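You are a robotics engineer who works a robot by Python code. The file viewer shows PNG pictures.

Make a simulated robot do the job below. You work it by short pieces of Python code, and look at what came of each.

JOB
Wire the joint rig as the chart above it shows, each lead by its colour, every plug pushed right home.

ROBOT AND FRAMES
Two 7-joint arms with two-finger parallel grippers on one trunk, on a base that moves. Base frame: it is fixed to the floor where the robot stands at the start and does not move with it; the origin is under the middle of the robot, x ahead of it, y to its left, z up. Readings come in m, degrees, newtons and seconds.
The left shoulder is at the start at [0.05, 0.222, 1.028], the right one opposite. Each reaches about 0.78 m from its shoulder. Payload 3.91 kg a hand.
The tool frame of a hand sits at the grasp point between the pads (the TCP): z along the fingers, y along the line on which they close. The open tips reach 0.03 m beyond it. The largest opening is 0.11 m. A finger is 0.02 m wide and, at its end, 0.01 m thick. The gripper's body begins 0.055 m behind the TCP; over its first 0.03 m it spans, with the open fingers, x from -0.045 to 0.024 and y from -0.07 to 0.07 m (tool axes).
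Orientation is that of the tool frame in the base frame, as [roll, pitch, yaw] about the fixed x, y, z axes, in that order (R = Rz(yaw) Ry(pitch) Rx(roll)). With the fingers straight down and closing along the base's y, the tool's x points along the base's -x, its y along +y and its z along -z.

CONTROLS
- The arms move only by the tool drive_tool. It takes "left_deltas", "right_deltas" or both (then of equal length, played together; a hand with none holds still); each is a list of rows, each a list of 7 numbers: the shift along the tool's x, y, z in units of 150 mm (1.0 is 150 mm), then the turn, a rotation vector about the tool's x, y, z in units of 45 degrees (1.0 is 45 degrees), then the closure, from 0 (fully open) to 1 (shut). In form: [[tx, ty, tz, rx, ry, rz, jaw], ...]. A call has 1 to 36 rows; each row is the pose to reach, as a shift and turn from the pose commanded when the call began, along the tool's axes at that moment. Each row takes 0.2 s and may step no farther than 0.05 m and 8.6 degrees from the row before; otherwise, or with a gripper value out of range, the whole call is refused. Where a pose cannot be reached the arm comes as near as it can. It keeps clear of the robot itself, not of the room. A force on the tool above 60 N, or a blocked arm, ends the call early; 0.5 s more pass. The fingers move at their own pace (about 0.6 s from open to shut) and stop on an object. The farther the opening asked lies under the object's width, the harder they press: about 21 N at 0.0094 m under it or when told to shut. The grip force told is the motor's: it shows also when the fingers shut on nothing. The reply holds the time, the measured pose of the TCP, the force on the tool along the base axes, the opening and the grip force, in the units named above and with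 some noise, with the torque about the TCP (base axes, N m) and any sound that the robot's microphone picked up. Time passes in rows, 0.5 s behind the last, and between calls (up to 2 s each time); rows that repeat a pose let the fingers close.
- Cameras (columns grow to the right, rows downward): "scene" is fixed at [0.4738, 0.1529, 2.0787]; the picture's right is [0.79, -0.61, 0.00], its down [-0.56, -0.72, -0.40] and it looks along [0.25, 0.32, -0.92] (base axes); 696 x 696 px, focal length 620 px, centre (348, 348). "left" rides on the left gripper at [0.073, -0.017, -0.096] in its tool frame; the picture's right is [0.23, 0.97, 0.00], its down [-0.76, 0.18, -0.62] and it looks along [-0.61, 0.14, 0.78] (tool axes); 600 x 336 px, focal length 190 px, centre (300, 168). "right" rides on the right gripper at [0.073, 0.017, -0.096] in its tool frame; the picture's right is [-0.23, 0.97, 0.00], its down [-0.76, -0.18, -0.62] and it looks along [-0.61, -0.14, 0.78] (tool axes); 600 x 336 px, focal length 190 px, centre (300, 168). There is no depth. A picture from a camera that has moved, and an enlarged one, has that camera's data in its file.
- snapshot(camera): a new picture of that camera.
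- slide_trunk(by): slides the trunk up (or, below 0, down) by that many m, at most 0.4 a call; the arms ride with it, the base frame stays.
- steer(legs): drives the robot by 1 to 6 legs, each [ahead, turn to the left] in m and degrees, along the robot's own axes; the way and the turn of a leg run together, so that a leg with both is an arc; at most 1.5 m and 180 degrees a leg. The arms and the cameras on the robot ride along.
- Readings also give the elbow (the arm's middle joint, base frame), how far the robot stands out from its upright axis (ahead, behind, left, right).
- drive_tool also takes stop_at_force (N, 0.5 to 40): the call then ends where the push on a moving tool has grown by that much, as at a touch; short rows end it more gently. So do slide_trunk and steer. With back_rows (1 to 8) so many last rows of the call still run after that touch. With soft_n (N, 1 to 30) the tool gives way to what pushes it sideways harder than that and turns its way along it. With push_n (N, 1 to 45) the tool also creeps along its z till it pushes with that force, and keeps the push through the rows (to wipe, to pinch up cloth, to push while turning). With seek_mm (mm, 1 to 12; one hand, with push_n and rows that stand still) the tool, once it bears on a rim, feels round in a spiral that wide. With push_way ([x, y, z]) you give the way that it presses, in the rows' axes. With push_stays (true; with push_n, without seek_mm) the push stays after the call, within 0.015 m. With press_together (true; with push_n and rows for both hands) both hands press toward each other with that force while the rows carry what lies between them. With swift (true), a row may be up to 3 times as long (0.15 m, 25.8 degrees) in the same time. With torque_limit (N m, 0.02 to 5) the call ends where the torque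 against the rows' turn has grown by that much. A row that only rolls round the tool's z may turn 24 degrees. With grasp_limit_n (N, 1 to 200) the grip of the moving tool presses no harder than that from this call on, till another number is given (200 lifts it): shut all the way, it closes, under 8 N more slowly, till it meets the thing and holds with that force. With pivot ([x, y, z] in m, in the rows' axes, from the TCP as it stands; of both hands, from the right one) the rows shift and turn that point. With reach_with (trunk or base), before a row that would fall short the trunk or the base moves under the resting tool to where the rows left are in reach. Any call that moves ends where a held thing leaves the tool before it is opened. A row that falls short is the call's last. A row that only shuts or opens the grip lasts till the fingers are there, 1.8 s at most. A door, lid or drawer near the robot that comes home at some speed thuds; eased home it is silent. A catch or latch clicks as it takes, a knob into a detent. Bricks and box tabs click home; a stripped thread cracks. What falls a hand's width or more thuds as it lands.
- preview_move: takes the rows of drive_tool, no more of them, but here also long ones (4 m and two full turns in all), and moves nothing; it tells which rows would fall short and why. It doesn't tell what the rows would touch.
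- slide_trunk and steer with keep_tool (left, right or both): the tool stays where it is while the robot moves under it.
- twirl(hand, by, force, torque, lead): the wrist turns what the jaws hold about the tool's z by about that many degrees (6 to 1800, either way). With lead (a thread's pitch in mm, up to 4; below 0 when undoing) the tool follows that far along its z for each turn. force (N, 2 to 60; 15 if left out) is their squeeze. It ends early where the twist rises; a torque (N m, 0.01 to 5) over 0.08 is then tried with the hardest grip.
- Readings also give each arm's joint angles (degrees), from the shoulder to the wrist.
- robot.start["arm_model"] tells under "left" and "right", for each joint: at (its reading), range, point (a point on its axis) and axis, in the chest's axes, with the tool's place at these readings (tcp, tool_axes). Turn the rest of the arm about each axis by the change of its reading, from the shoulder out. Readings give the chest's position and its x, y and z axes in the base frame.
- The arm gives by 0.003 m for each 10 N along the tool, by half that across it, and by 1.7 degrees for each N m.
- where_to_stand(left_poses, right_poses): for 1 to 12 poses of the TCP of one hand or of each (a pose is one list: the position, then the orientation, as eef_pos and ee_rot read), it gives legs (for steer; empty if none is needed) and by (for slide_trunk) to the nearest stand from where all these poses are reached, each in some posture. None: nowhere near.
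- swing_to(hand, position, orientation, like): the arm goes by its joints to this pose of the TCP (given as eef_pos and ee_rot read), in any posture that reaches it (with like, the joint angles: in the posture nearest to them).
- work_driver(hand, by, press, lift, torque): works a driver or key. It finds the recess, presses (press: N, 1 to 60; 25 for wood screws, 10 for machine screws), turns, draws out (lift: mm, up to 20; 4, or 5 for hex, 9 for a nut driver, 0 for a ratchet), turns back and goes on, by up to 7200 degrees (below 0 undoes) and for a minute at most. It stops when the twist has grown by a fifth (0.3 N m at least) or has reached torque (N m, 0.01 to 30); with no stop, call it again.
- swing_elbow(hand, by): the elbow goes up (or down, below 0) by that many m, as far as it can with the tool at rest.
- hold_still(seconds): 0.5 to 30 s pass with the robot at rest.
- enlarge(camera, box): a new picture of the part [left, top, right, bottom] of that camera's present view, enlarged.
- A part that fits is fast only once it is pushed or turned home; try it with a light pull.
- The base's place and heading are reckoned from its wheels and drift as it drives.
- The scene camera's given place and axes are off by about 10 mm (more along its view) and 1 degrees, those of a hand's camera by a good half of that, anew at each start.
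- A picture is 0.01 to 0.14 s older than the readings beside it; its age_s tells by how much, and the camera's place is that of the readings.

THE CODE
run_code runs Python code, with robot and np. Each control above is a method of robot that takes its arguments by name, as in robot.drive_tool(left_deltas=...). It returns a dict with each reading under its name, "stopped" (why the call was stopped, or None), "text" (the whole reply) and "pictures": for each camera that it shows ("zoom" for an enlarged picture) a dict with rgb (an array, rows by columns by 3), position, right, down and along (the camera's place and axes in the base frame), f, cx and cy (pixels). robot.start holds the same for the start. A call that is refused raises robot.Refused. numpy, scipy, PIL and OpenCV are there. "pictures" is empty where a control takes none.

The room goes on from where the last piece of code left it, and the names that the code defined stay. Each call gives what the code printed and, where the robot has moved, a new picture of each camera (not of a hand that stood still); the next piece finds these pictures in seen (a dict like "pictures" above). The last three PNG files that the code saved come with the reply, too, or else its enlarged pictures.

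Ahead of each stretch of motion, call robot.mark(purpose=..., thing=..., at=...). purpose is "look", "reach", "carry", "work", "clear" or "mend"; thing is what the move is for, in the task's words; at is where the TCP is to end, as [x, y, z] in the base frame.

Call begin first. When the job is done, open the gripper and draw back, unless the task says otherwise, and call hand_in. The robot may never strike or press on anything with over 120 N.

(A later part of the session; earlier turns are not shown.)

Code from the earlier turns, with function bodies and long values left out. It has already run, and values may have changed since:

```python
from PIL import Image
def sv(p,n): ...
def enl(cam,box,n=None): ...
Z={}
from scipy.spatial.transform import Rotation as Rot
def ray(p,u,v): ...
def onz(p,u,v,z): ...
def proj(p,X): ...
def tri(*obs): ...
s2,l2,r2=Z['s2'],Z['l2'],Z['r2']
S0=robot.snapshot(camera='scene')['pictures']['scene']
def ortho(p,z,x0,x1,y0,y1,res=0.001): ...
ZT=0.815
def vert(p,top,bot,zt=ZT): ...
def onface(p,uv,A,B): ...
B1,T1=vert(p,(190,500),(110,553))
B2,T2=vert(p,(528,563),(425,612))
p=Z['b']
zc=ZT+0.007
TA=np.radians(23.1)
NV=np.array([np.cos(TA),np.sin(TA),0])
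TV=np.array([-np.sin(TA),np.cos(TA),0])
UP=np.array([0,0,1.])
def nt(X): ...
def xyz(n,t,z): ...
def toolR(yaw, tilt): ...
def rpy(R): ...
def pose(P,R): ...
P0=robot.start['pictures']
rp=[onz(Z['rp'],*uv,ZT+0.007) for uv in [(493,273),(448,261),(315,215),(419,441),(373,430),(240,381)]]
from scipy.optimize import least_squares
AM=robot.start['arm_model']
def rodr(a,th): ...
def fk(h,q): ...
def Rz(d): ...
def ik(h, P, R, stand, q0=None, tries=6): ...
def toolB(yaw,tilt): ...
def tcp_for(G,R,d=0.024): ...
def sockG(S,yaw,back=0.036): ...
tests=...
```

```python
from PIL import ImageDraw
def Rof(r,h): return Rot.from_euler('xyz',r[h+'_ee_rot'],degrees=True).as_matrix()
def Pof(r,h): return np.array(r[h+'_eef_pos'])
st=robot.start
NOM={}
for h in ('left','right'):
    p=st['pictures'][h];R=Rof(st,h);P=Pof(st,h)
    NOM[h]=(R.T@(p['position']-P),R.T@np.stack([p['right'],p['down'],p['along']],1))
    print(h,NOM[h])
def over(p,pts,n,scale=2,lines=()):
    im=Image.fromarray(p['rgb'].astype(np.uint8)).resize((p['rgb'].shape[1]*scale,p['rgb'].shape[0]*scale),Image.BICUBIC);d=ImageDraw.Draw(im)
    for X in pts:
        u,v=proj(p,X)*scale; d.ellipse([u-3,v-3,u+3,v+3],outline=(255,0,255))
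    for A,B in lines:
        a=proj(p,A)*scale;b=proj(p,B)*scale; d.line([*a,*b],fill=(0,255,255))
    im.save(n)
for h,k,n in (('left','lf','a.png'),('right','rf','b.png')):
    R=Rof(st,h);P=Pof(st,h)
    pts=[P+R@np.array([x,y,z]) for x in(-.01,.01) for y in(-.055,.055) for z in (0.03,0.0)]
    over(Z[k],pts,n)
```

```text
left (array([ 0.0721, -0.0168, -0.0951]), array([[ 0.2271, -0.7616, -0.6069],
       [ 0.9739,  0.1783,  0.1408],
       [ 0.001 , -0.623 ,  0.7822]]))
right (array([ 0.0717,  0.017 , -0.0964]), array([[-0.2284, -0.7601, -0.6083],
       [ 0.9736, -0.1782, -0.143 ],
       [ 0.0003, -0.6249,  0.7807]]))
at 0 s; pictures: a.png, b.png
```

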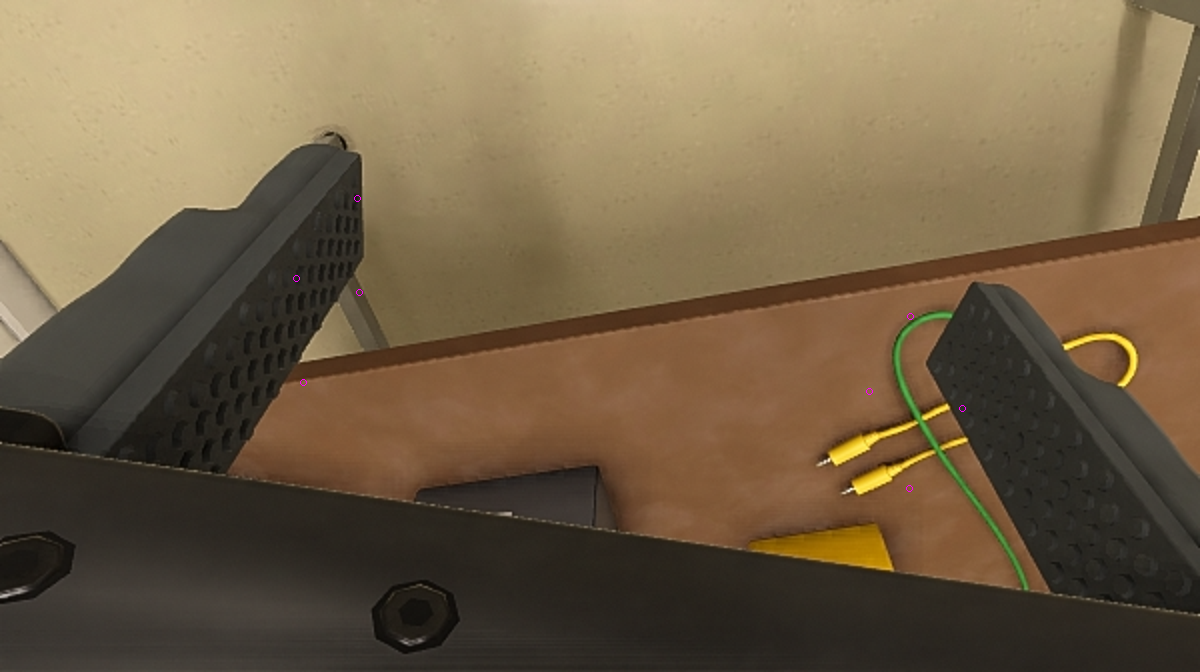

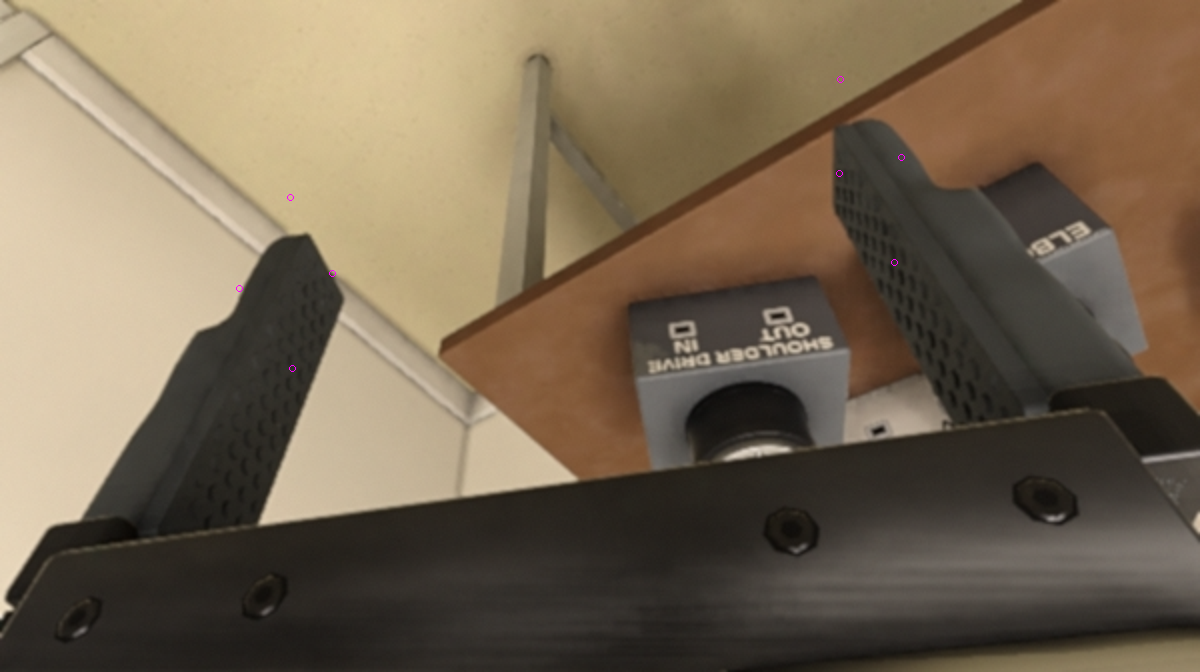

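```python
for i in range(5):
    r=robot.snapshot(camera='left');p=r['pictures']['left'];print(p['position'],p['along'],p['right'],r.get('left_eef_pos'),r.get('t'))
print(r.keys());print(r['text'])
Z['lf1']=enl('left',[150,85,270,205],'a.png');Z['lf2']=enl('left',[350,120,470,240],'b.png');Z['l0']=robot.snapshot(camera='left')['pictures']['left']
print({a:b for a,b in Z['lf1'].items() if a!='rgb'})
```

```text
[0.2061 0.3196 1.2316] [ 0.6067  0.1432 -0.782 ] [-0.2288  0.9735  0.0007] None None
[0.2061 0.3196 1.2316] [ 0.6067  0.1432 -0.782 ] [-0.2288  0.9735  0.0007] None None
[0.2061 0.3196 1.2316] [ 0.6067  0.1432 -0.782 ] [-0.2288  0.9735  0.0007] None None
[0.2061 0.3196 1.2316] [ 0.6067  0.1432 -0.782 ] [-0.2288  0.9735  0.0007] None None
[0.2061 0.3196 1.2316] [ 0.6067  0.1432 -0.782 ] [-0.2288  0.9735  0.0007] None None
dict_keys(['stopped', 'text', 'taken', 'pictures'])
taken
{'position': array([0.2061, 0.3196, 1.2316]), 'right': array([-0.2288,  0.9735,  0.0007]), 'down': array([0.7613, 0.1785, 0.6233]), 'along': array([ 0.6067,  0.1432, -0.782 ]), 'f': 533.5, 'cx': 552.0, 'cy': 232.4, 'age_s': 0.036}
at 0 s; pictures: a.png, b.png
```

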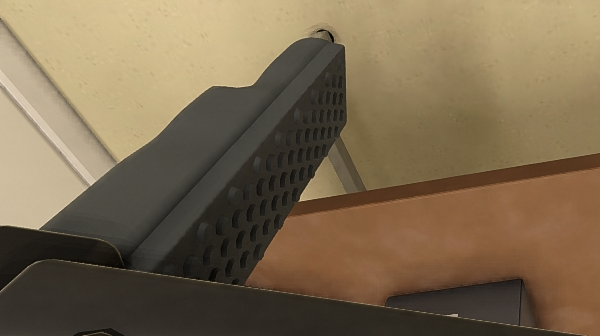

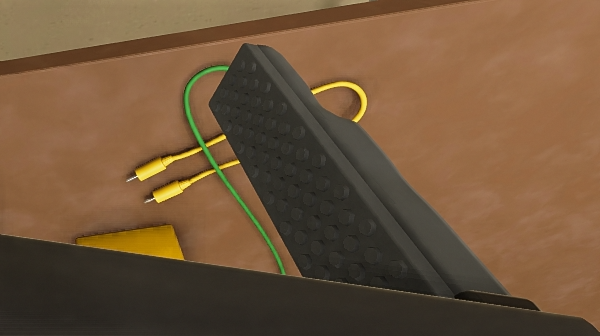

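```python
def tile(cam,centres,n,w=100,h=56):
    ps=[];ims=[]
    for (u,v) in centres:
        u=min(max(u,w/2),600-w/2);v=min(max(v,h/2),336-h/2)
        p=enl(cam,[u-w/2,v-h/2,u+w/2,v+h/2]);ps.append(p);ims.append(p['rgb'].astype(np.uint8))
    while len(ims)%2: ims.append(ims[0]*0)
    im=np.vstack([np.hstack(ims[i:i+2]) for i in range(0,len(ims),2)])
    im=(255*(im/255.)**0.65).astype(np.uint8)
    Image.fromarray(im).save(n);return ps
TL=tile('left',[(222,114),(390,148),(133,212),(240,225),(446,250),(514,258)],'a.png')
TR=tile('right',[(232,160),(378,134),(171,255),(220,249),(361,232),(429,223)],'b.png')
```

```text
at 0 s; pictures: a.png, b.png
```

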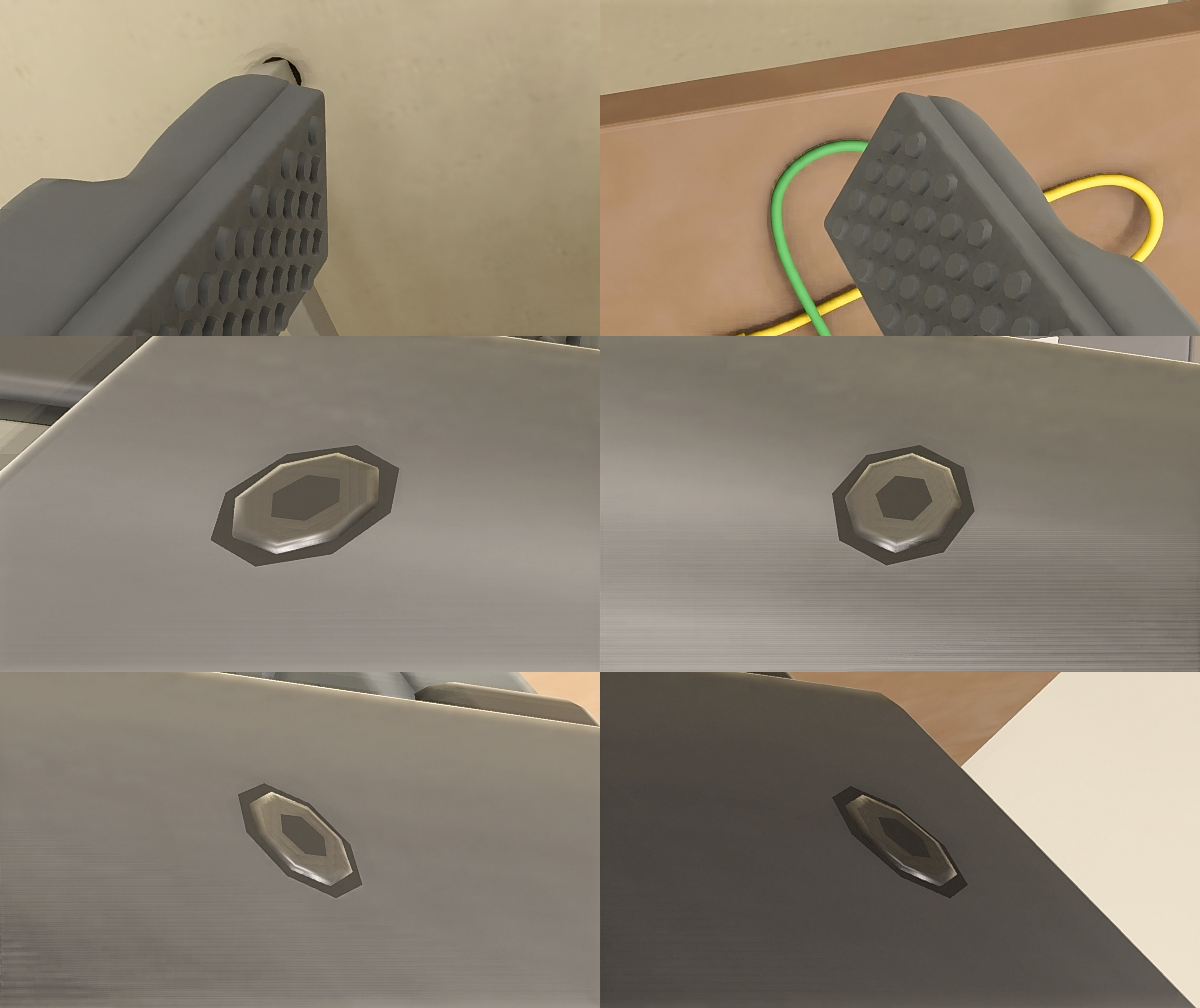

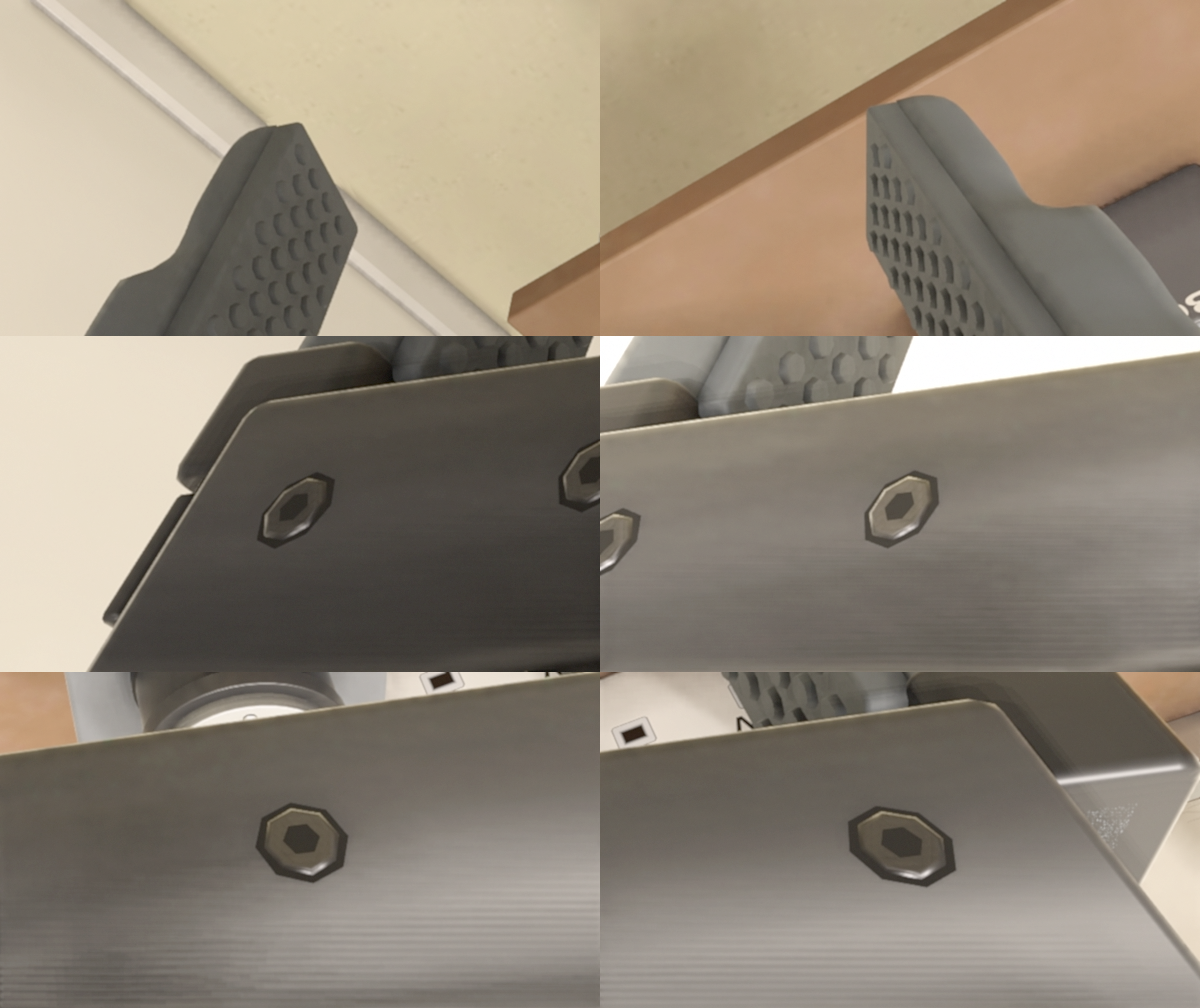

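```python
def mkR(right,along):
    a=np.array(along)/np.linalg.norm(along);r=np.array(right)-a*(a@np.array(right));r/=np.linalg.norm(r);return np.stack([r,np.cross(a,r),a],1)
MOUNT={'left':(np.array([0.0725,-0.017,-0.0958]),mkR([0.2277,0.9737,0],[-0.6076,0.1421,0.7814])),
       'right':(np.array([0.0725,0.017,-0.0958]),mkR([-0.2277,0.9737,0],[-0.6076,-0.1421,0.7814]))}
def camR(p): return np.stack([p['right'],p['down'],p['along']],1)
def nrm(p,u,v): return np.array([(u-p['cx'])/p['f'],(v-p['cy'])/p['f']])
TOBS=[] # (hand,name,normalised)
for h,T,c,b in (('left',TL,[(324,91),(328,257),(302,92),(225,222)],[(306,162),(303,162),(304,163),(302,163)]),('right',TR,[(302,122),(358,231),(268,107),(267,242)],[(295,174),(301,173),(301,167),(301,169)])):
    for nm,p,uv in zip(['An','Af','Bn','Bf'],[T[0],T[0],T[1],T[1]],c): TOBS.append((h,nm,nrm(p,*uv)))
    for i in range(4): TOBS.append((h,'b%d'%i,nrm(T[2+i],*b[i])))
WOBS=[] # (cam,stand,name,campos,camR,normalised,sigma)
def add(cam,p,name,u,v,stand=0,sig=1.5):
    WOBS.append((cam,stand,name,np.array(p['position']),camR(p),nrm(p,u,v),sig/p['f']))
for nm,a,b,c in [('yA0',(208,649),(181,204),(369,130)),('yB0',(219,550),(205,232),(389,145)),('rel_s',(322,443),None,(398,200)),('rel_tl',(189,334),None,(497,197)),('rel_tr',(442,461),None,(378,246)),('rel_br',(451,540),(113,281),(321,205)),('rel_bl',(217,421),(241,262),(417,160))]:
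    add('scene',s2,nm,*a,sig=2.5)
    if b: add('left',l2,nm,*b,sig=2)
    add('right',r2,nm,*c,sig=2)
add('scene',Z['sh'],'sh_out',133,268);add('scene',Z['sh'],'sh_in',291,484);add('scene',Z['ctl'],'c_bus',504,432)
add('right',Z['rf'],'sh_out',777/2,316/2,sig=1);add('right',Z['rf'],'sh_in',682/2,329/2,sig=1);add('right',TR[5],'c_bus',33,62,sig=2)
add('scene',S0,'tab_fr',545,685,sig=1);add('right',Z['rf'],'tab_fr',441/2,353/2,sig=1)
def tool_pt(nm,g):
    w,zt,xb,zb,y1,y2,yo=g
    if nm[0]=='b': return np.array([xb,[-y1,-y2,y2,y1][int(nm[1])],zb])
    return np.array([w if nm[1]=='n' else -w,-yo if nm[0]=='A' else yo,zt])
G0=np.array([0.01,0.03,0.024,-0.062,0.055,0.03,0.055]);GS=np.array([.0007,.001,.002,.02,.02,.02,.0005])
CAL={}
def solve(verbose=True,extra=None):
    names=sorted({o[2] for o in WOBS});stands=sorted({o[1] for o in WOBS}-{0})
    L0=[]
    for nm in names:
        if nm in CAL.get('L',{}): L0.append(CAL['L'][nm]);continue
        A=np.zeros((3,3));b=np.zeros(3)
        for o in WOBS:
            if o[2]==nm:
                d=o[4]@np.r_[o[5],1];d/=np.linalg.norm(d);M=np.eye(3)-np.outer(d,d);A+=M;b+=M@o[3]
        A[2,2]+=1e-3;b[2]+=0.85e-3
        L0.append(np.linalg.solve(A,b))
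    x0=np.r_[CAL.get('x',np.r_[np.zeros(18),G0]),np.concatenate([CAL.get('S',{}).get(s,np.zeros(6)) for s in stands]+[np.zeros(0)]),np.ravel(L0)]
    ci={'left':0,'right':6,'scene':12};ns=len(stands)
    oc=np.array([ci[o[0]]//6 for o in WOBS]);ol=np.array([names.index(o[2]) for o in WOBS]);osd=np.array([0 if o[1]==0 else 1+stands.index(o[1]) for o in WOBS])
    op=np.array([o[3] for o in WOBS]);oR=np.array([o[4] for o in WOBS]);ou=np.array([o[5] for o in WOBS]);osg=np.array([o[6] for o in WOBS])
    piv=np.array([0.7,0.3,0.85])
    def res(x,split=False):
        D=x[:18].reshape(3,6);DR=Rot.from_rotvec(D[:,3:]).as_matrix();g=x[18:25]
        Sx=np.vstack([np.zeros((1,6)),x[25:25+6*ns].reshape(-1,6)]);SR=Rot.from_rotvec(Sx[:,3:]).as_matrix();L=x[25+6*ns:].reshape(-1,3)
        rt=[]
        for h,nm,uv in TOBS:
            k=ci[h]//6;X=DR[k].T@(MOUNT[h][1].T@(tool_pt(nm,g)-MOUNT[h][0])-D[k,:3]);rt.append((X[:2]/X[2]-uv)*1143/2.0)
        X=np.einsum('nij,nj->ni',SR[osd],L[ol]-piv)+piv+Sx[osd,:3]
        X=np.einsum('nji,nj->ni',oR,X-op)-D[oc,:3];X=np.einsum('nji,nj->ni',DR[oc],X)
        rw=(X[:,:2]/X[:,2:]-ou)/osg[:,None]
        pr=np.r_[(D[:2,:3]/0.007).ravel(),(D[:2,3:]/0.012).ravel(),D[2,:3]/0.012,D[2,3:]/0.018,(g-G0)/GS,(Sx[1:]/np.array([.02,.02,.001,.001,.001,.03])).ravel(),(L[:,2]-0.86)/0.3]
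        ex=extra(dict(zip(names,L))) if extra else []
        if split: return np.array(rt),rw
        return np.r_[np.ravel(rt),rw.ravel(),pr,ex]
    o=least_squares(res,x0,x_scale=0.01,loss='soft_l1',f_scale=2.0);x=o.x
    CAL['x']=x[:25];CAL['S']={s:x[25+6*i:31+6*i] for i,s in enumerate(stands)};CAL['L']=dict(zip(names,x[25+6*ns:].reshape(-1,3)))
    sd=np.sqrt(np.diag(np.linalg.inv(o.jac.T@o.jac)));CAL['Lsd']=dict(zip(names,sd[25+6*ns:].reshape(-1,3)))
    if verbose:
        rt,rw=res(x,True)
        for c,k in ci.items(): print(c,x[k:k+3]*1000,np.degrees(x[k+3:k+6]),'sd',np.round(sd[k:k+3]*1000,1),np.round(np.degrees(sd[k+3:k+6]),2))
        print('g',x[18:25],'tool rms',np.sqrt((rt**2).mean()),'world rms',np.sqrt((rw**2).mean()),CAL['S'])
        for ob,r_ in zip(WOBS,rw):
            if np.abs(r_).max()>2.5: print('  big',ob[:3],r_)
solve()
for k,v in CAL['L'].items(): print(k,v,nt(v),CAL['Lsd'][k])
```

```text
left [-6.1629  3.6839 14.689 ] [-0.2229 -0.266   0.7361] sd [0.3 1.1 1.4] [0.4  0.13 0.08]
right [-0.5983 -4.892  -6.8751] [ 0.2004 -0.1641 -0.1114] sd [0.4 1.2 1.5] [0.4  0.14 0.1 ]
scene [3.576  1.1168 2.0027] [-0.02    0.8728 -0.1375] sd [ 9.5 10.3  6.5] [0.46 0.44 0.46]
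g [ 0.0096  0.0299  0.023  -0.0626  0.0455  0.025   0.0551] tool rms 0.4418194371149025 world rms 0.15966929960517826 {}
c_bus [0.8524 0.2437 0.8619] [ 0.8797 -0.1103  0.8619] [0.0076 0.0021 0.007 ]
rel_bl [0.6241 0.6172 0.8145] [0.8162 0.3229 0.8145] [0.0055 0.0045 0.0062]
rel_br [0.6687 0.5185 0.8163] [0.8185 0.2146 0.8163] [0.0057 0.0035 0.0062]
rel_s [0.6454 0.5674 0.8624] [0.8162 0.2687 0.8624] [0.0054 0.0042 0.0065]
rel_tl [0.6239 0.6162 0.9121] [0.8157 0.322  0.9121] [0.0052 0.0046 0.0057]
rel_tr [0.6695 0.5178 0.9115] [0.819  0.2136 0.9115] [0.0054 0.0038 0.006 ]
sh_in [0.6782 0.0738 0.8605] [ 0.6528 -0.1982  0.8605] [0.0068 0.0014 0.0077]
sh_out [0.6812 0.1545 0.8611] [ 0.6872 -0.1252  0.8611] [0.0064 0.0012 0.0072]
tab_fr [ 0.7095 -0.1657  0.8009] [ 0.5876 -0.4308  0.8009] [0.009  0.0048 0.0109]
yA0 [0.567  0.5401 0.8179] [0.7334 0.2744 0.8179] [0.005  0.0038 0.006 ]
yB0 [0.5933 0.5711 0.8176] [0.7698 0.2925 0.8176] [0.0052 0.004  0.0061]
at 0 s; pictures: none, as the robot has not moved
```

```python
CI={'left':0,'right':6,'scene':12};PIV=np.array([0.7,0.3,0.85])
def cor(cam,p):
    x=CAL['x'][CI[cam]:CI[cam]+6];R=camR(p);R2=R@Rot.from_rotvec(x[3:]).as_matrix()
    q=dict(p);q['position']=np.array(p['position'])+R@x[:3];q['right'],q['down'],q['along']=R2.T
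    return q
def toolpose(h,p):
    R=camR(p)@MOUNT[h][1].T;R=Rot.from_matrix(R).as_matrix();return np.array(p['position'])-R@MOUNT[h][0],R
LOG=[]
def show(r,hands=('left','right')):
    LOG.append(r);global last;last=r
    print('t',r.get('t'),'stopped:',r['stopped'],'base',r.get('robot x, y, heading'),'chest z',r['chest position'][2])
    for h in hands:
        print(' ',h,'ntz',nt(r[h+'_eef_pos']),'rot',r[h+'_ee_rot'],'F',r[h+'_wrist_force'],'T',r[h+'_ft_torque'],'open',r[h+'_opening'],r[h+'_grip_force'],'q',r[h+'_joint angles'])
    ex={k:v for k,v in r.items() if k not in st and k!='pictures'}
    if ex: print('  extra',ex)
def endpose(legs,n=0,t=0,hd=-23.1):
    for s,a in legs:
        for i in range(100):
            hd+=a/200;n+=s/100*np.cos(np.radians(hd));t+=s/100*np.sin(np.radians(hd));hd+=a/200
    return np.array([n,t,hd])
o=least_squares(lambda x:(endpose([[0.05,x[0]],[x[1],x[2]]])-[0.29,0.03,0])*[1,1,0.01],[35,0.25,-12]);print(o.x)
legs=[[0.05,float(o.x[0])],[float(o.x[1]),float(o.x[2])]]
robot.mark(purpose='reach',thing='joint rig on the bench',at=[float(v) for v in xyz(0.63,0.08,1.32)])
r=robot.slide_trunk(by=0.10);show(r)
V1={h:robot.snapshot(camera=h)['pictures'][h] for h in ('left','right')}
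V1['lz']=enl('left',[290,110,470,211]);V1['rz1']=enl('right',[260,130,440,231]);V1['rz2']=enl('right',[430,70,600,200])
r=robot.steer(legs=legs);show(r);print(r['text'])
```

```text
[ 38.7732   0.2441 -15.6732]
t 1.8 stopped: None base [-0.0, 0.0015, -0.0] chest z 1.1242
  left ntz [0.3882 0.2003 1.2359] rot [179.9, 0.0, -179.8] F [0.9, 0.4, -0.4] T [-0.03, 0.0, 0.03] open 0.1101 0.1 q [10.2, 129.4, 24.1, 103.4, 139.1, -108.3, 27.1]
  right ntz [ 0.3309 -0.0856  1.3237] rot [179.9, 0.0, 180.0] F [0.1, 0.1, 0.5] T [0.0, 0.01, -0.04] open 0.1099 0.0 q [149.1, -7.4, -102.9, 45.8, 148.2, -115.6, 60.4]
t 5.7 stopped: None base [0.2589, 0.1395, 22.7] chest z 1.1246
  left ntz [0.5703 0.3659 1.2352] rot [-179.9, 0.1, -157.0] F [0.1, 0.3, -0.2] T [0.03, 0.03, -0.01] open 0.1101 0.1 q [10.2, 129.4, 24.1, 103.3, 139.1, -108.4, 27.0]
  right ntz [0.6287 0.078  1.3254] rot [180.0, 0.0, -156.9] F [0.6, -1.2, 1.0] T [0.0, 0.01, 0.01] open 0.1099 0.1 q [149.2, -7.4, -102.9, 45.7, 148.1, -115.7, 60.4]
t: 5.7
left_eef_pos: [0.381, 0.5603, 1.2352]
left_ee_rot: [-179.9, 0.1, -157.0]
left_wrist_force: [0.1, 0.3, -0.2]
left_ft_torque: [0.03, 0.03, -0.01]
left_opening: 0.1101
left_grip_force: 0.1
left_joint angles: [10.2, 129.4, 24.1, 103.3, 139.1, -108.4, 27.0]
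left_elbow: [0.1123, 0.5647, 1.3206]
right_eef_pos: [0.5477, 0.3184, 1.3254]
right_ee_rot: [180.0, 0.0, -156.9]
right_wrist_force: [0.6, -1.2, 1.0]
right_ft_torque: [0.0, 0.01, 0.01]
right_opening: 0.1099
right_grip_force: 0.1
right_joint angles: [149.2, -7.4, -102.9, 45.7, 148.1, -115.7, 60.4]
right_elbow: [0.5086, 0.0682, 1.3731]
trunk travel left (down, up): [-0.367, 0.115]
robot x, y, heading: [0.2589, 0.1395, 22.7]
stands out: [0.385, 0.293, 0.52, 0.293]
chest position: [0.2553, 0.1417, 1.1246]
chest axes: [[0.9206, 0.3906, -0.0003], [-0.3906, 0.9206, 0.0], [0.0003, 0.0001, 1.0]]
at 6 s; pictures: scene, right, left, 052_zoom.png, 053_zoom.png, 054_zoom.png
```

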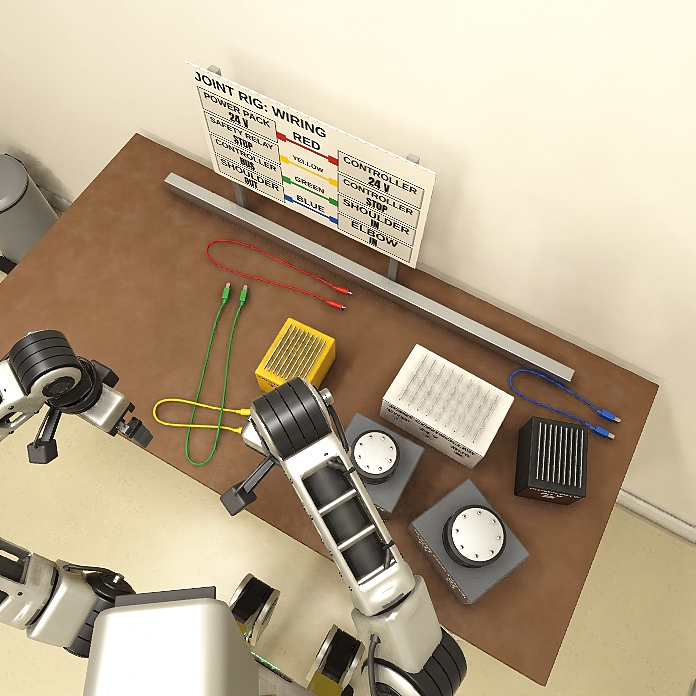

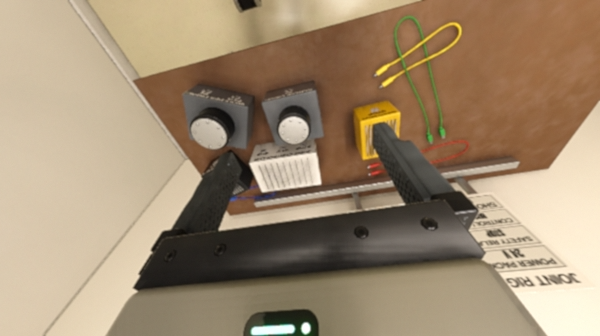

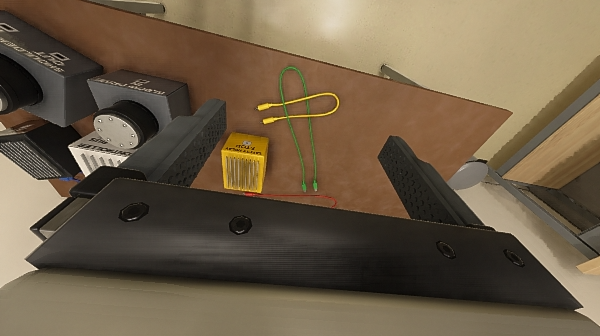

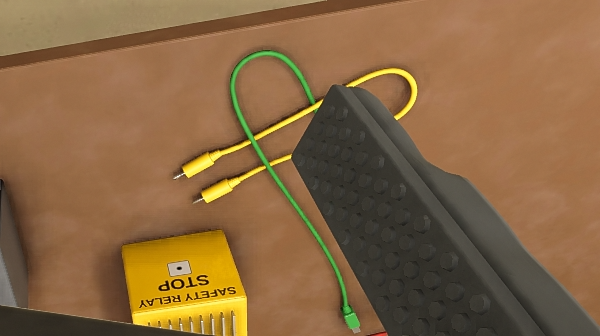

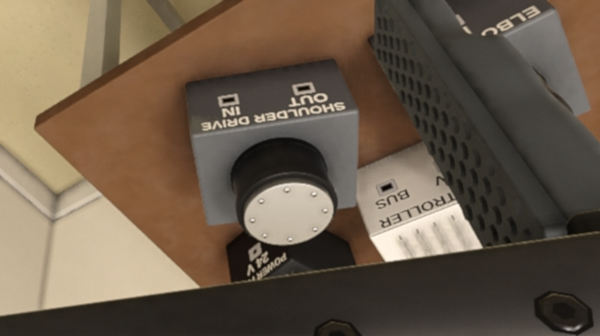

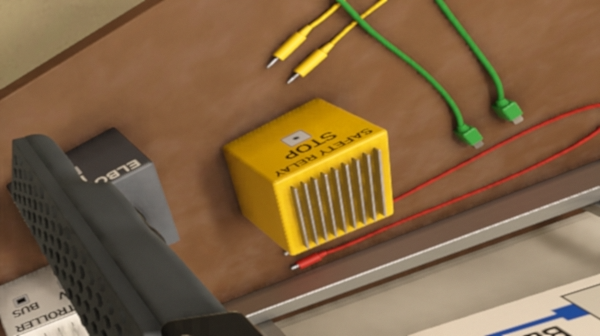

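```python
p=V1['lz']
for nm,uv in dict(yA0=(173,179),yB0=(193,203),rel_s=(179,268),rel_br=(122,245),rel_bl=(223,230),rel_tl=(247,297)).items(): add('left',p,nm,*uv,sig=1.5)
p=V1['rz1']
for nm,uv in dict(sh_out=(303,88),sh_in=(229,100),c_bus=(387,188),pp_s=(255,252)).items(): add('right',p,nm,*uv,sig=1.2)
add('scene',Z['pp'],'pp_s',311,562)
p=V1['rz2']
for nm,uv in dict(yA0=(267,68),yB0=(288,83),rel_s=(297,138),rel_br=(224,146),rel_bl=(318,98),rel_tl=(387,130),rel_tr=(275,182)).items(): add('right',p,nm,*uv,sig=1.5)
for i,uv in enumerate([(351,97),(425,106),(472,163),(466,236),(408,282),(332,273),(286,214),(294,142)]): add('scene',Z['el'],'eb%d'%i,*uv,sig=1)
for i,uv in enumerate([(461,73),(545,124),(575,218),(534,302),(443,325),(359,273),(330,177),(373,95)]): add('scene',Z['sh'],'sb%d'%i,*uv,sig=1)
add('scene',Z['ctl'],'c_stop',146,223);add('scene',Z['ctl'],'c_24',323,326);add('scene',Z['el'],'el_in',259,453)
V2={}
V2['l']=tile('left',[(120,125),(140,88),(255,130),(40,50),(300,180),(110,150)],'a.png')
V2['r']=tile('right',[(212,125),(290,135),(290,100),(215,100),(385,95),(420,140)],'b.png')
for r in LOG:
    pass
for h in ('left','right'):
    P,R=toolpose(h,seen[h]);print(P-Pof(last,h),np.degrees(Rot.from_matrix(R.T@Rof(last,h)).as_rotvec()))
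    P,R=toolpose(h,V1[h]);print(P-Pof(LOG[0],h),np.degrees(Rot.from_matrix(R.T@Rof(LOG[0],h)).as_rotvec()))
```

```text
[ 0.0007 -0.0001  0.0016] [ 0.063  -0.1194  0.0756]
[ 0.0002  0.0001 -0.0008] [-0.2167 -0.082  -0.2252]
[-0.0005  0.     -0.0006] [ 0.079   0.0104 -0.0847]
[-0.0004 -0.0026 -0.    ] [-0.0812 -0.0928  0.0483]
at 6 s; pictures: a.png, b.png
```

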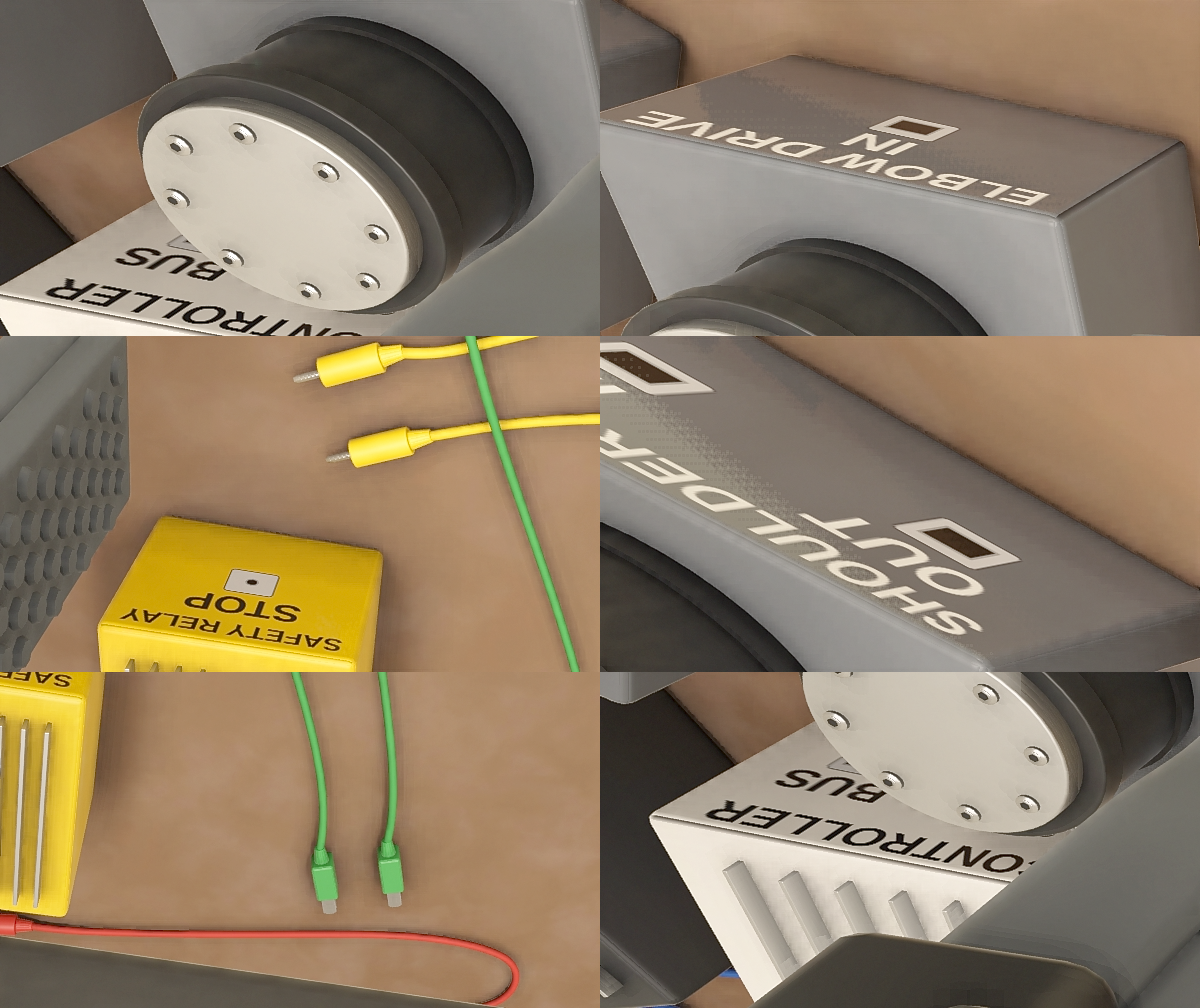

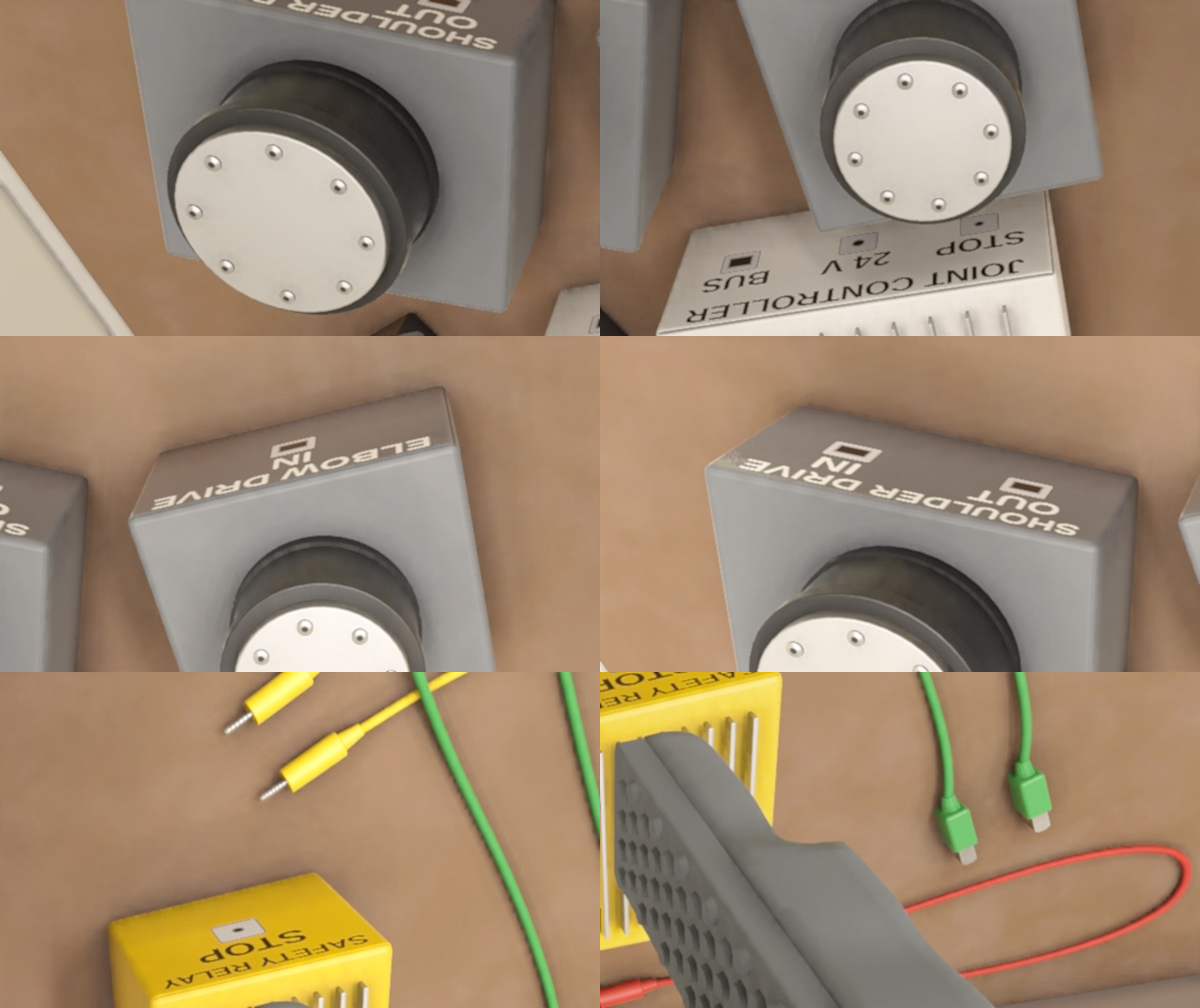

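```python
def addt(cam,T,stand,items,sig=1.2):
    for nm,(U,V) in items:
        i=int(V//336)*2+int(U//600);add(cam,T[i],nm,U%600,V%336,stand,sig)
def bolts(cam,T,stand,pre,src,pts):
    pred=[onz(cor('scene',src),*uv,0.972) for uv in ([(351,97),(425,106),(472,163),(466,236),(408,282),(332,273),(286,214),(294,142)] if pre=='eb' else [(461,73),(545,124),(575,218),(534,302),(443,325),(359,273),(330,177),(373,95)])]
    U,V=pts[0];i=int(V//336)*2+int(U//600);pp=proj(cor(cam,T[i]),np.array(pred));q=np.array(pts)%[600,336];pp=pp-pp.mean(0)+q.mean(0)
    ids=[int(np.argmin(np.linalg.norm(pp-x,axis=1))) for x in q];print(ids)
    addt(cam,T,stand,[(pre+str(k),x) for k,x in zip(ids,pts)],1.0)
bolts('left',V2['l'],1,'eb',Z['el'],[(178,146),(241,134),(325,171),(376,235),(366,283),(308,292),(231,259),(175,200)])
bolts('right',V2['r'],1,'eb',Z['el'],[(905,82),(960,90),(991,131),(981,179),(938,205),(887,198),(855,159),(862,111)])
bolts('right',V2['r'],1,'sb',Z['sh'],[(212,163),(274,152),(338,186),(366,243),(344,287),(288,297),(226,267),(194,211)])
addt('left',V2['l'],1,[('el_in',(914,128)),('yA0',(294,379)),('yB0',(326,460)),('rel_s',(252,582)),('sh_out',(957,543)),('sh_in',(638,365))],1.5)
addt('right',V2['r'],1,[('c_bus',(741,262)),('c_24',(858,243)),('c_stop',(979,224)),('el_in',(293,447)),('sh_in',(852,452)),('sh_out',(1026,488)),('yA0',(225,733)),('yB0',(261,798)),('rel_s',(238,930))],1.2)
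solve()
def W(X,s):
    if s==0: return np.asarray(X)
    x=CAL['S'][s];return Rot.from_rotvec(x[3:]).apply(np.asarray(X)-PIV)+PIV+x[:3]
for k,v in CAL['L'].items(): print(k,nt(W(v,1)),CAL['Lsd'][k])
```

```text
[4, 5, 6, 7, 0, 1, 2, 3]
[5, 6, 7, 0, 1, 2, 3, 4]
[4, 5, 6, 7, 0, 1, 2, 3]
left [-6.0675  3.3428 14.0852] [-0.3833 -0.3292  0.8051] sd [0.2 0.8 1.4] [0.23 0.08 0.06]
right [-0.8957 -5.5529 -7.5574] [-0.1194 -0.0101 -0.1544] sd [0.2 0.8 1.6] [0.21 0.09 0.07]
scene [-2.5006  2.9156  8.0754] [-0.1746  0.9951 -0.398 ] sd [4.2 4.  2.9] [0.23 0.22 0.2 ]
g [ 0.0096  0.0299  0.0234 -0.0628  0.0458  0.0252  0.0553] tool rms 0.6046303175768147 world rms 0.3970799010612708 {1: array([ 0.0029, -0.0006, -0.    ,  0.    ,  0.0001, -0.0072])}
c_24 [ 0.8771 -0.0406  0.871 ] [0.0033 0.0013 0.0041]
c_bus [ 0.8738 -0.1105  0.8716] [0.0033 0.0012 0.0035]
c_stop [0.8801 0.0294 0.8715] [0.0032 0.0015 0.0043]
eb0 [0.7902 0.049  0.9843] [0.0022 0.0012 0.0025]
eb1 [0.799  0.0276 0.9836] [0.0023 0.0011 0.0026]
eb2 [0.7902 0.0066 0.9834] [0.0023 0.0011 0.0026]
eb3 [ 0.7689 -0.0021  0.9835] [0.0023 0.0011 0.0025]
eb4 [0.7477 0.0069 0.9835] [0.0022 0.001  0.0025]
eb5 [0.7389 0.0283 0.9838] [0.0022 0.001  0.0024]
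eb6 [0.7479 0.0492 0.9833] [0.0022 0.0011 0.0024]
eb7 [0.7692 0.0579 0.9835] [0.0022 0.0011 0.0025]
el_in [0.6996 0.0285 0.8709] [0.0025 0.001  0.0028]
pp_s [ 0.8822 -0.2966  0.872 ] [0.0041 0.0014 0.0049]
rel_bl [0.8127 0.3168 0.8235] [0.0027 0.0022 0.0037]
rel_br [0.8148 0.2103 0.8241] [0.0028 0.0018 0.0037]
rel_s [0.8122 0.2631 0.871 ] [0.0025 0.0017 0.0032]
rel_tl [0.8123 0.3168 0.9187] [0.0024 0.0022 0.0034]
rel_tr [0.815  0.2096 0.919 ] [0.0026 0.0021 0.0038]
sb0 [ 0.7634 -0.1781  0.9824] [0.0028 0.0009 0.0029]
sb1 [ 0.7623 -0.206   0.9817] [0.0029 0.001  0.0029]
sb2 [ 0.7417 -0.2243  0.9823] [0.0029 0.001  0.0028]
sb3 [ 0.7144 -0.2234  0.981 ] [0.0028 0.0009 0.0028]
sb4 [ 0.6956 -0.2025  0.9823] [0.0027 0.0009 0.0028]
sb5 [ 0.6971 -0.1753  0.9814] [0.0026 0.0009 0.0028]
sb6 [ 0.7173 -0.1565  0.9822] [0.0026 0.0009 0.0028]
sb7 [ 0.7449 -0.1578  0.9825] [0.0027 0.0009 0.0028]
sh_in [ 0.6493 -0.1966  0.8699] [0.0029 0.0009 0.0029]
sh_out [ 0.6836 -0.1246  0.8703] [0.0028 0.0008 0.0029]
tab_fr [ 0.5846 -0.4263  0.8111] [0.0044 0.0026 0.0058]
yA0 [0.7308 0.2691 0.8271] [0.0025 0.0016 0.0031]
yB0 [0.766  0.2865 0.8277] [0.0025 0.0017 0.0032]
at 6 s; pictures: none, as the robot has not moved
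```

```python
from scipy.ndimage import uniform_filter1d
JAW={'left':0.0,'right':0.0}
def jaw_for(w): return float(np.clip(1-w/0.11,0,1))
def cur(h):
    p=robot.snapshot(camera=h)['pictures'][h];return toolpose(h,p)
def plan(h,wps,v=0.04,w=7.5,sm=2.0,start=None):
    P0,R0=start or cur(h);pts=[np.r_[P0,0,0,0,JAW[h]]];Rp=R0;Pp=P0;K=20;D=[pts[0]]
    for wp in wps:
        P,R,j=wp[:3];vv=wp[3] if len(wp)>3 else v
        P=Pp if P is None else np.asarray(P,float);R=Rp if R is None else R;j=D[-1][6] if j is None else j
        dr=Rot.from_matrix(Rp.T@R).as_rotvec()
        n=max(1,int(np.ceil(K*max(np.linalg.norm(P-Pp)/vv,np.degrees(np.linalg.norm(dr))/w))));j0=D[-1][6]
        for s in np.arange(1,n+1)/n:
            D.append(np.r_[Pp+(P-Pp)*s,Rot.from_matrix(R0.T@Rp@Rot.from_rotvec(dr*s).as_matrix()).as_rotvec(),j0+(j-j0)*s])
        Pp,Rp=P,R
    D=np.array(D);m=max(1,int(sm*K))
    D=np.vstack([np.repeat(D[:1],m//2+1,0),D,np.repeat(D[-1:],m//2+1,0)]);E=uniform_filter1d(D,m,axis=0,mode='nearest');E[-1]=D[-1]
    return P0,R0,E,int(np.ceil((len(E)-1)/K))
def rows_of(pl,N=None):
    P0,R0,E,n=pl;N=N or n;idx=np.round(np.arange(1,N+1)/N*(len(E)-1)).astype(int)
    return [[float(x) for x in np.r_[R0.T@(e[:3]-P0)/0.15,np.degrees(e[3:6])/45,np.clip(e[6],0,1)]] for e in E[idx]]
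def go(left=None,right=None,v=0.04,w=7.5,sm=2.0,dry=False,**kw):
    pls={h:plan(h,x,v,w,sm) for h,x in (('left',left),('right',right)) if x}
    N=max(p[3] for p in pls.values());args={h+'_deltas':rows_of(p,N) for h,p in pls.items()}
    if dry: print(N,robot.preview_move(**args)['text']);return
    r=robot.drive_tool(**args,**kw)
    for h in pls: JAW[h]=args[h+'_deltas'][-1][6]
    show(r,tuple(pls))
    for h,p in pls.items():
        P,R=cur(h);print('   err',h,nt(P-p[2][-1,:3])*1000,np.degrees(Rot.from_matrix(R@(p[1]@Rot.from_rotvec(p[2][-1,3:6]).as_matrix()).T).as_rotvec()))
    return r
def mark(purpose,thing,P): robot.mark(purpose=purpose,thing=thing,at=[float(x) for x in P])
def TR_(yaw_t,tilt): return toolR(yaw_t+23.1,tilt)
def dirv(yaw_t): return xyz(np.cos(np.radians(yaw_t)),np.sin(np.radians(yaw_t)),0)
def sc(p,stand):
    q=cor('scene',p)
    if stand:
        R=Rot.from_rotvec(CAL['S'][stand][3:]);q['position']=W(q['position'],stand)
        for k in ('right','down','along'): q[k]=R.apply(q[k])
    return q
ZT=0.8215
for a,b in [((534,265),(300,254)),((510,478),(273,469))]:
    A=onz(sc(Z['yp'],1),*a,ZT+0.0068);B=onz(sc(Z['yp'],1),*b,ZT+0.0068);d=nt(A-B);print(nt(A),nt(B),np.linalg.norm(d),np.degrees(np.arctan2(d[1],d[0])))
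A=onz(sc(Z['yp'],1),534,265,ZT+0.0068);G=A-0.031*dirv(-63.3);RL=TR_(-63.3,20)
PL=tcp_for(G,RL)+UP*0.075;PR=xyz(0.769,0.028,1.04);RR=TR_(0,0)
go(left=[(PL,RL,jaw_for(0.03))],right=[(PR,RR,0)],dry=True)
```

```text
[0.7662 0.286  0.8283] [0.7475 0.3237 0.8283] 0.04214033606521223 -63.65296561162123
[0.7306 0.2687 0.8283] [0.7115 0.3063 0.8283] 0.04211399066568076 -63.121090171840336
12 every row is in reach
at 6 s; pictures: scene
```

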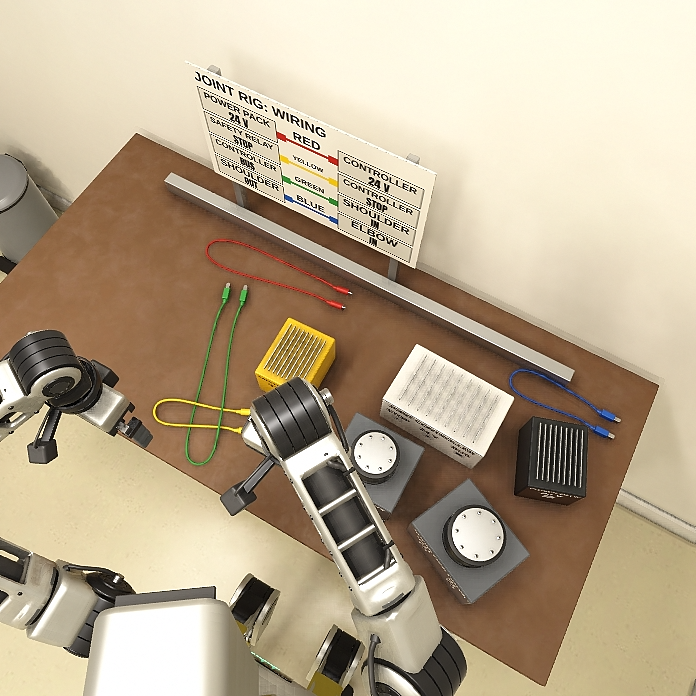

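```python
mark('reach','elbow drive (right hand) and yellow plug (left hand)',PR)
r=go(left=[(PL,RL,jaw_for(0.03))],right=[(PR,RR,0)])
V3={'l':tile('left',[(300,110),(270,170),(340,190),(200,130)],'a.png'),'r':enl('right',[200,60,400,172],'b.png')}
```

```text
t 8.9 stopped: None base [0.2593, 0.1398, 22.7] chest z 1.1246
  left ntz [0.7477 0.3213 0.9249] rot [-179.9, 19.7, 139.4] F [0.4, 0.2, 0.3] T [-0.04, -0.03, -0.01] open 0.0301 0.0 q [-50.9, 122.0, 33.7, 102.1, 120.1, -49.8, -40.3]
  right ntz [0.7702 0.0281 1.0407] rot [-180.0, 0.1, -157.1] F [-0.2, 0.3, -0.3] T [-0.03, -0.04, 0.0] open 0.1099 0.1 q [122.6, 4.7, -119.2, 73.6, 129.3, -78.1, 56.1]
  extra {"left joints allow a turn about the tool's z of": [130.0, -240.0], "right joints allow a turn about the tool's z of": [130.0, -230.0]}
   err left [-0.7605 -0.8707 -0.873 ] [ 0.0895  0.3349 -0.3385]
   err right [ 0.727  -0.7427  0.1774] [ 0.1233  0.0392 -0.1166]
at 9 s; pictures: scene, right, left, a.png, b.png
```

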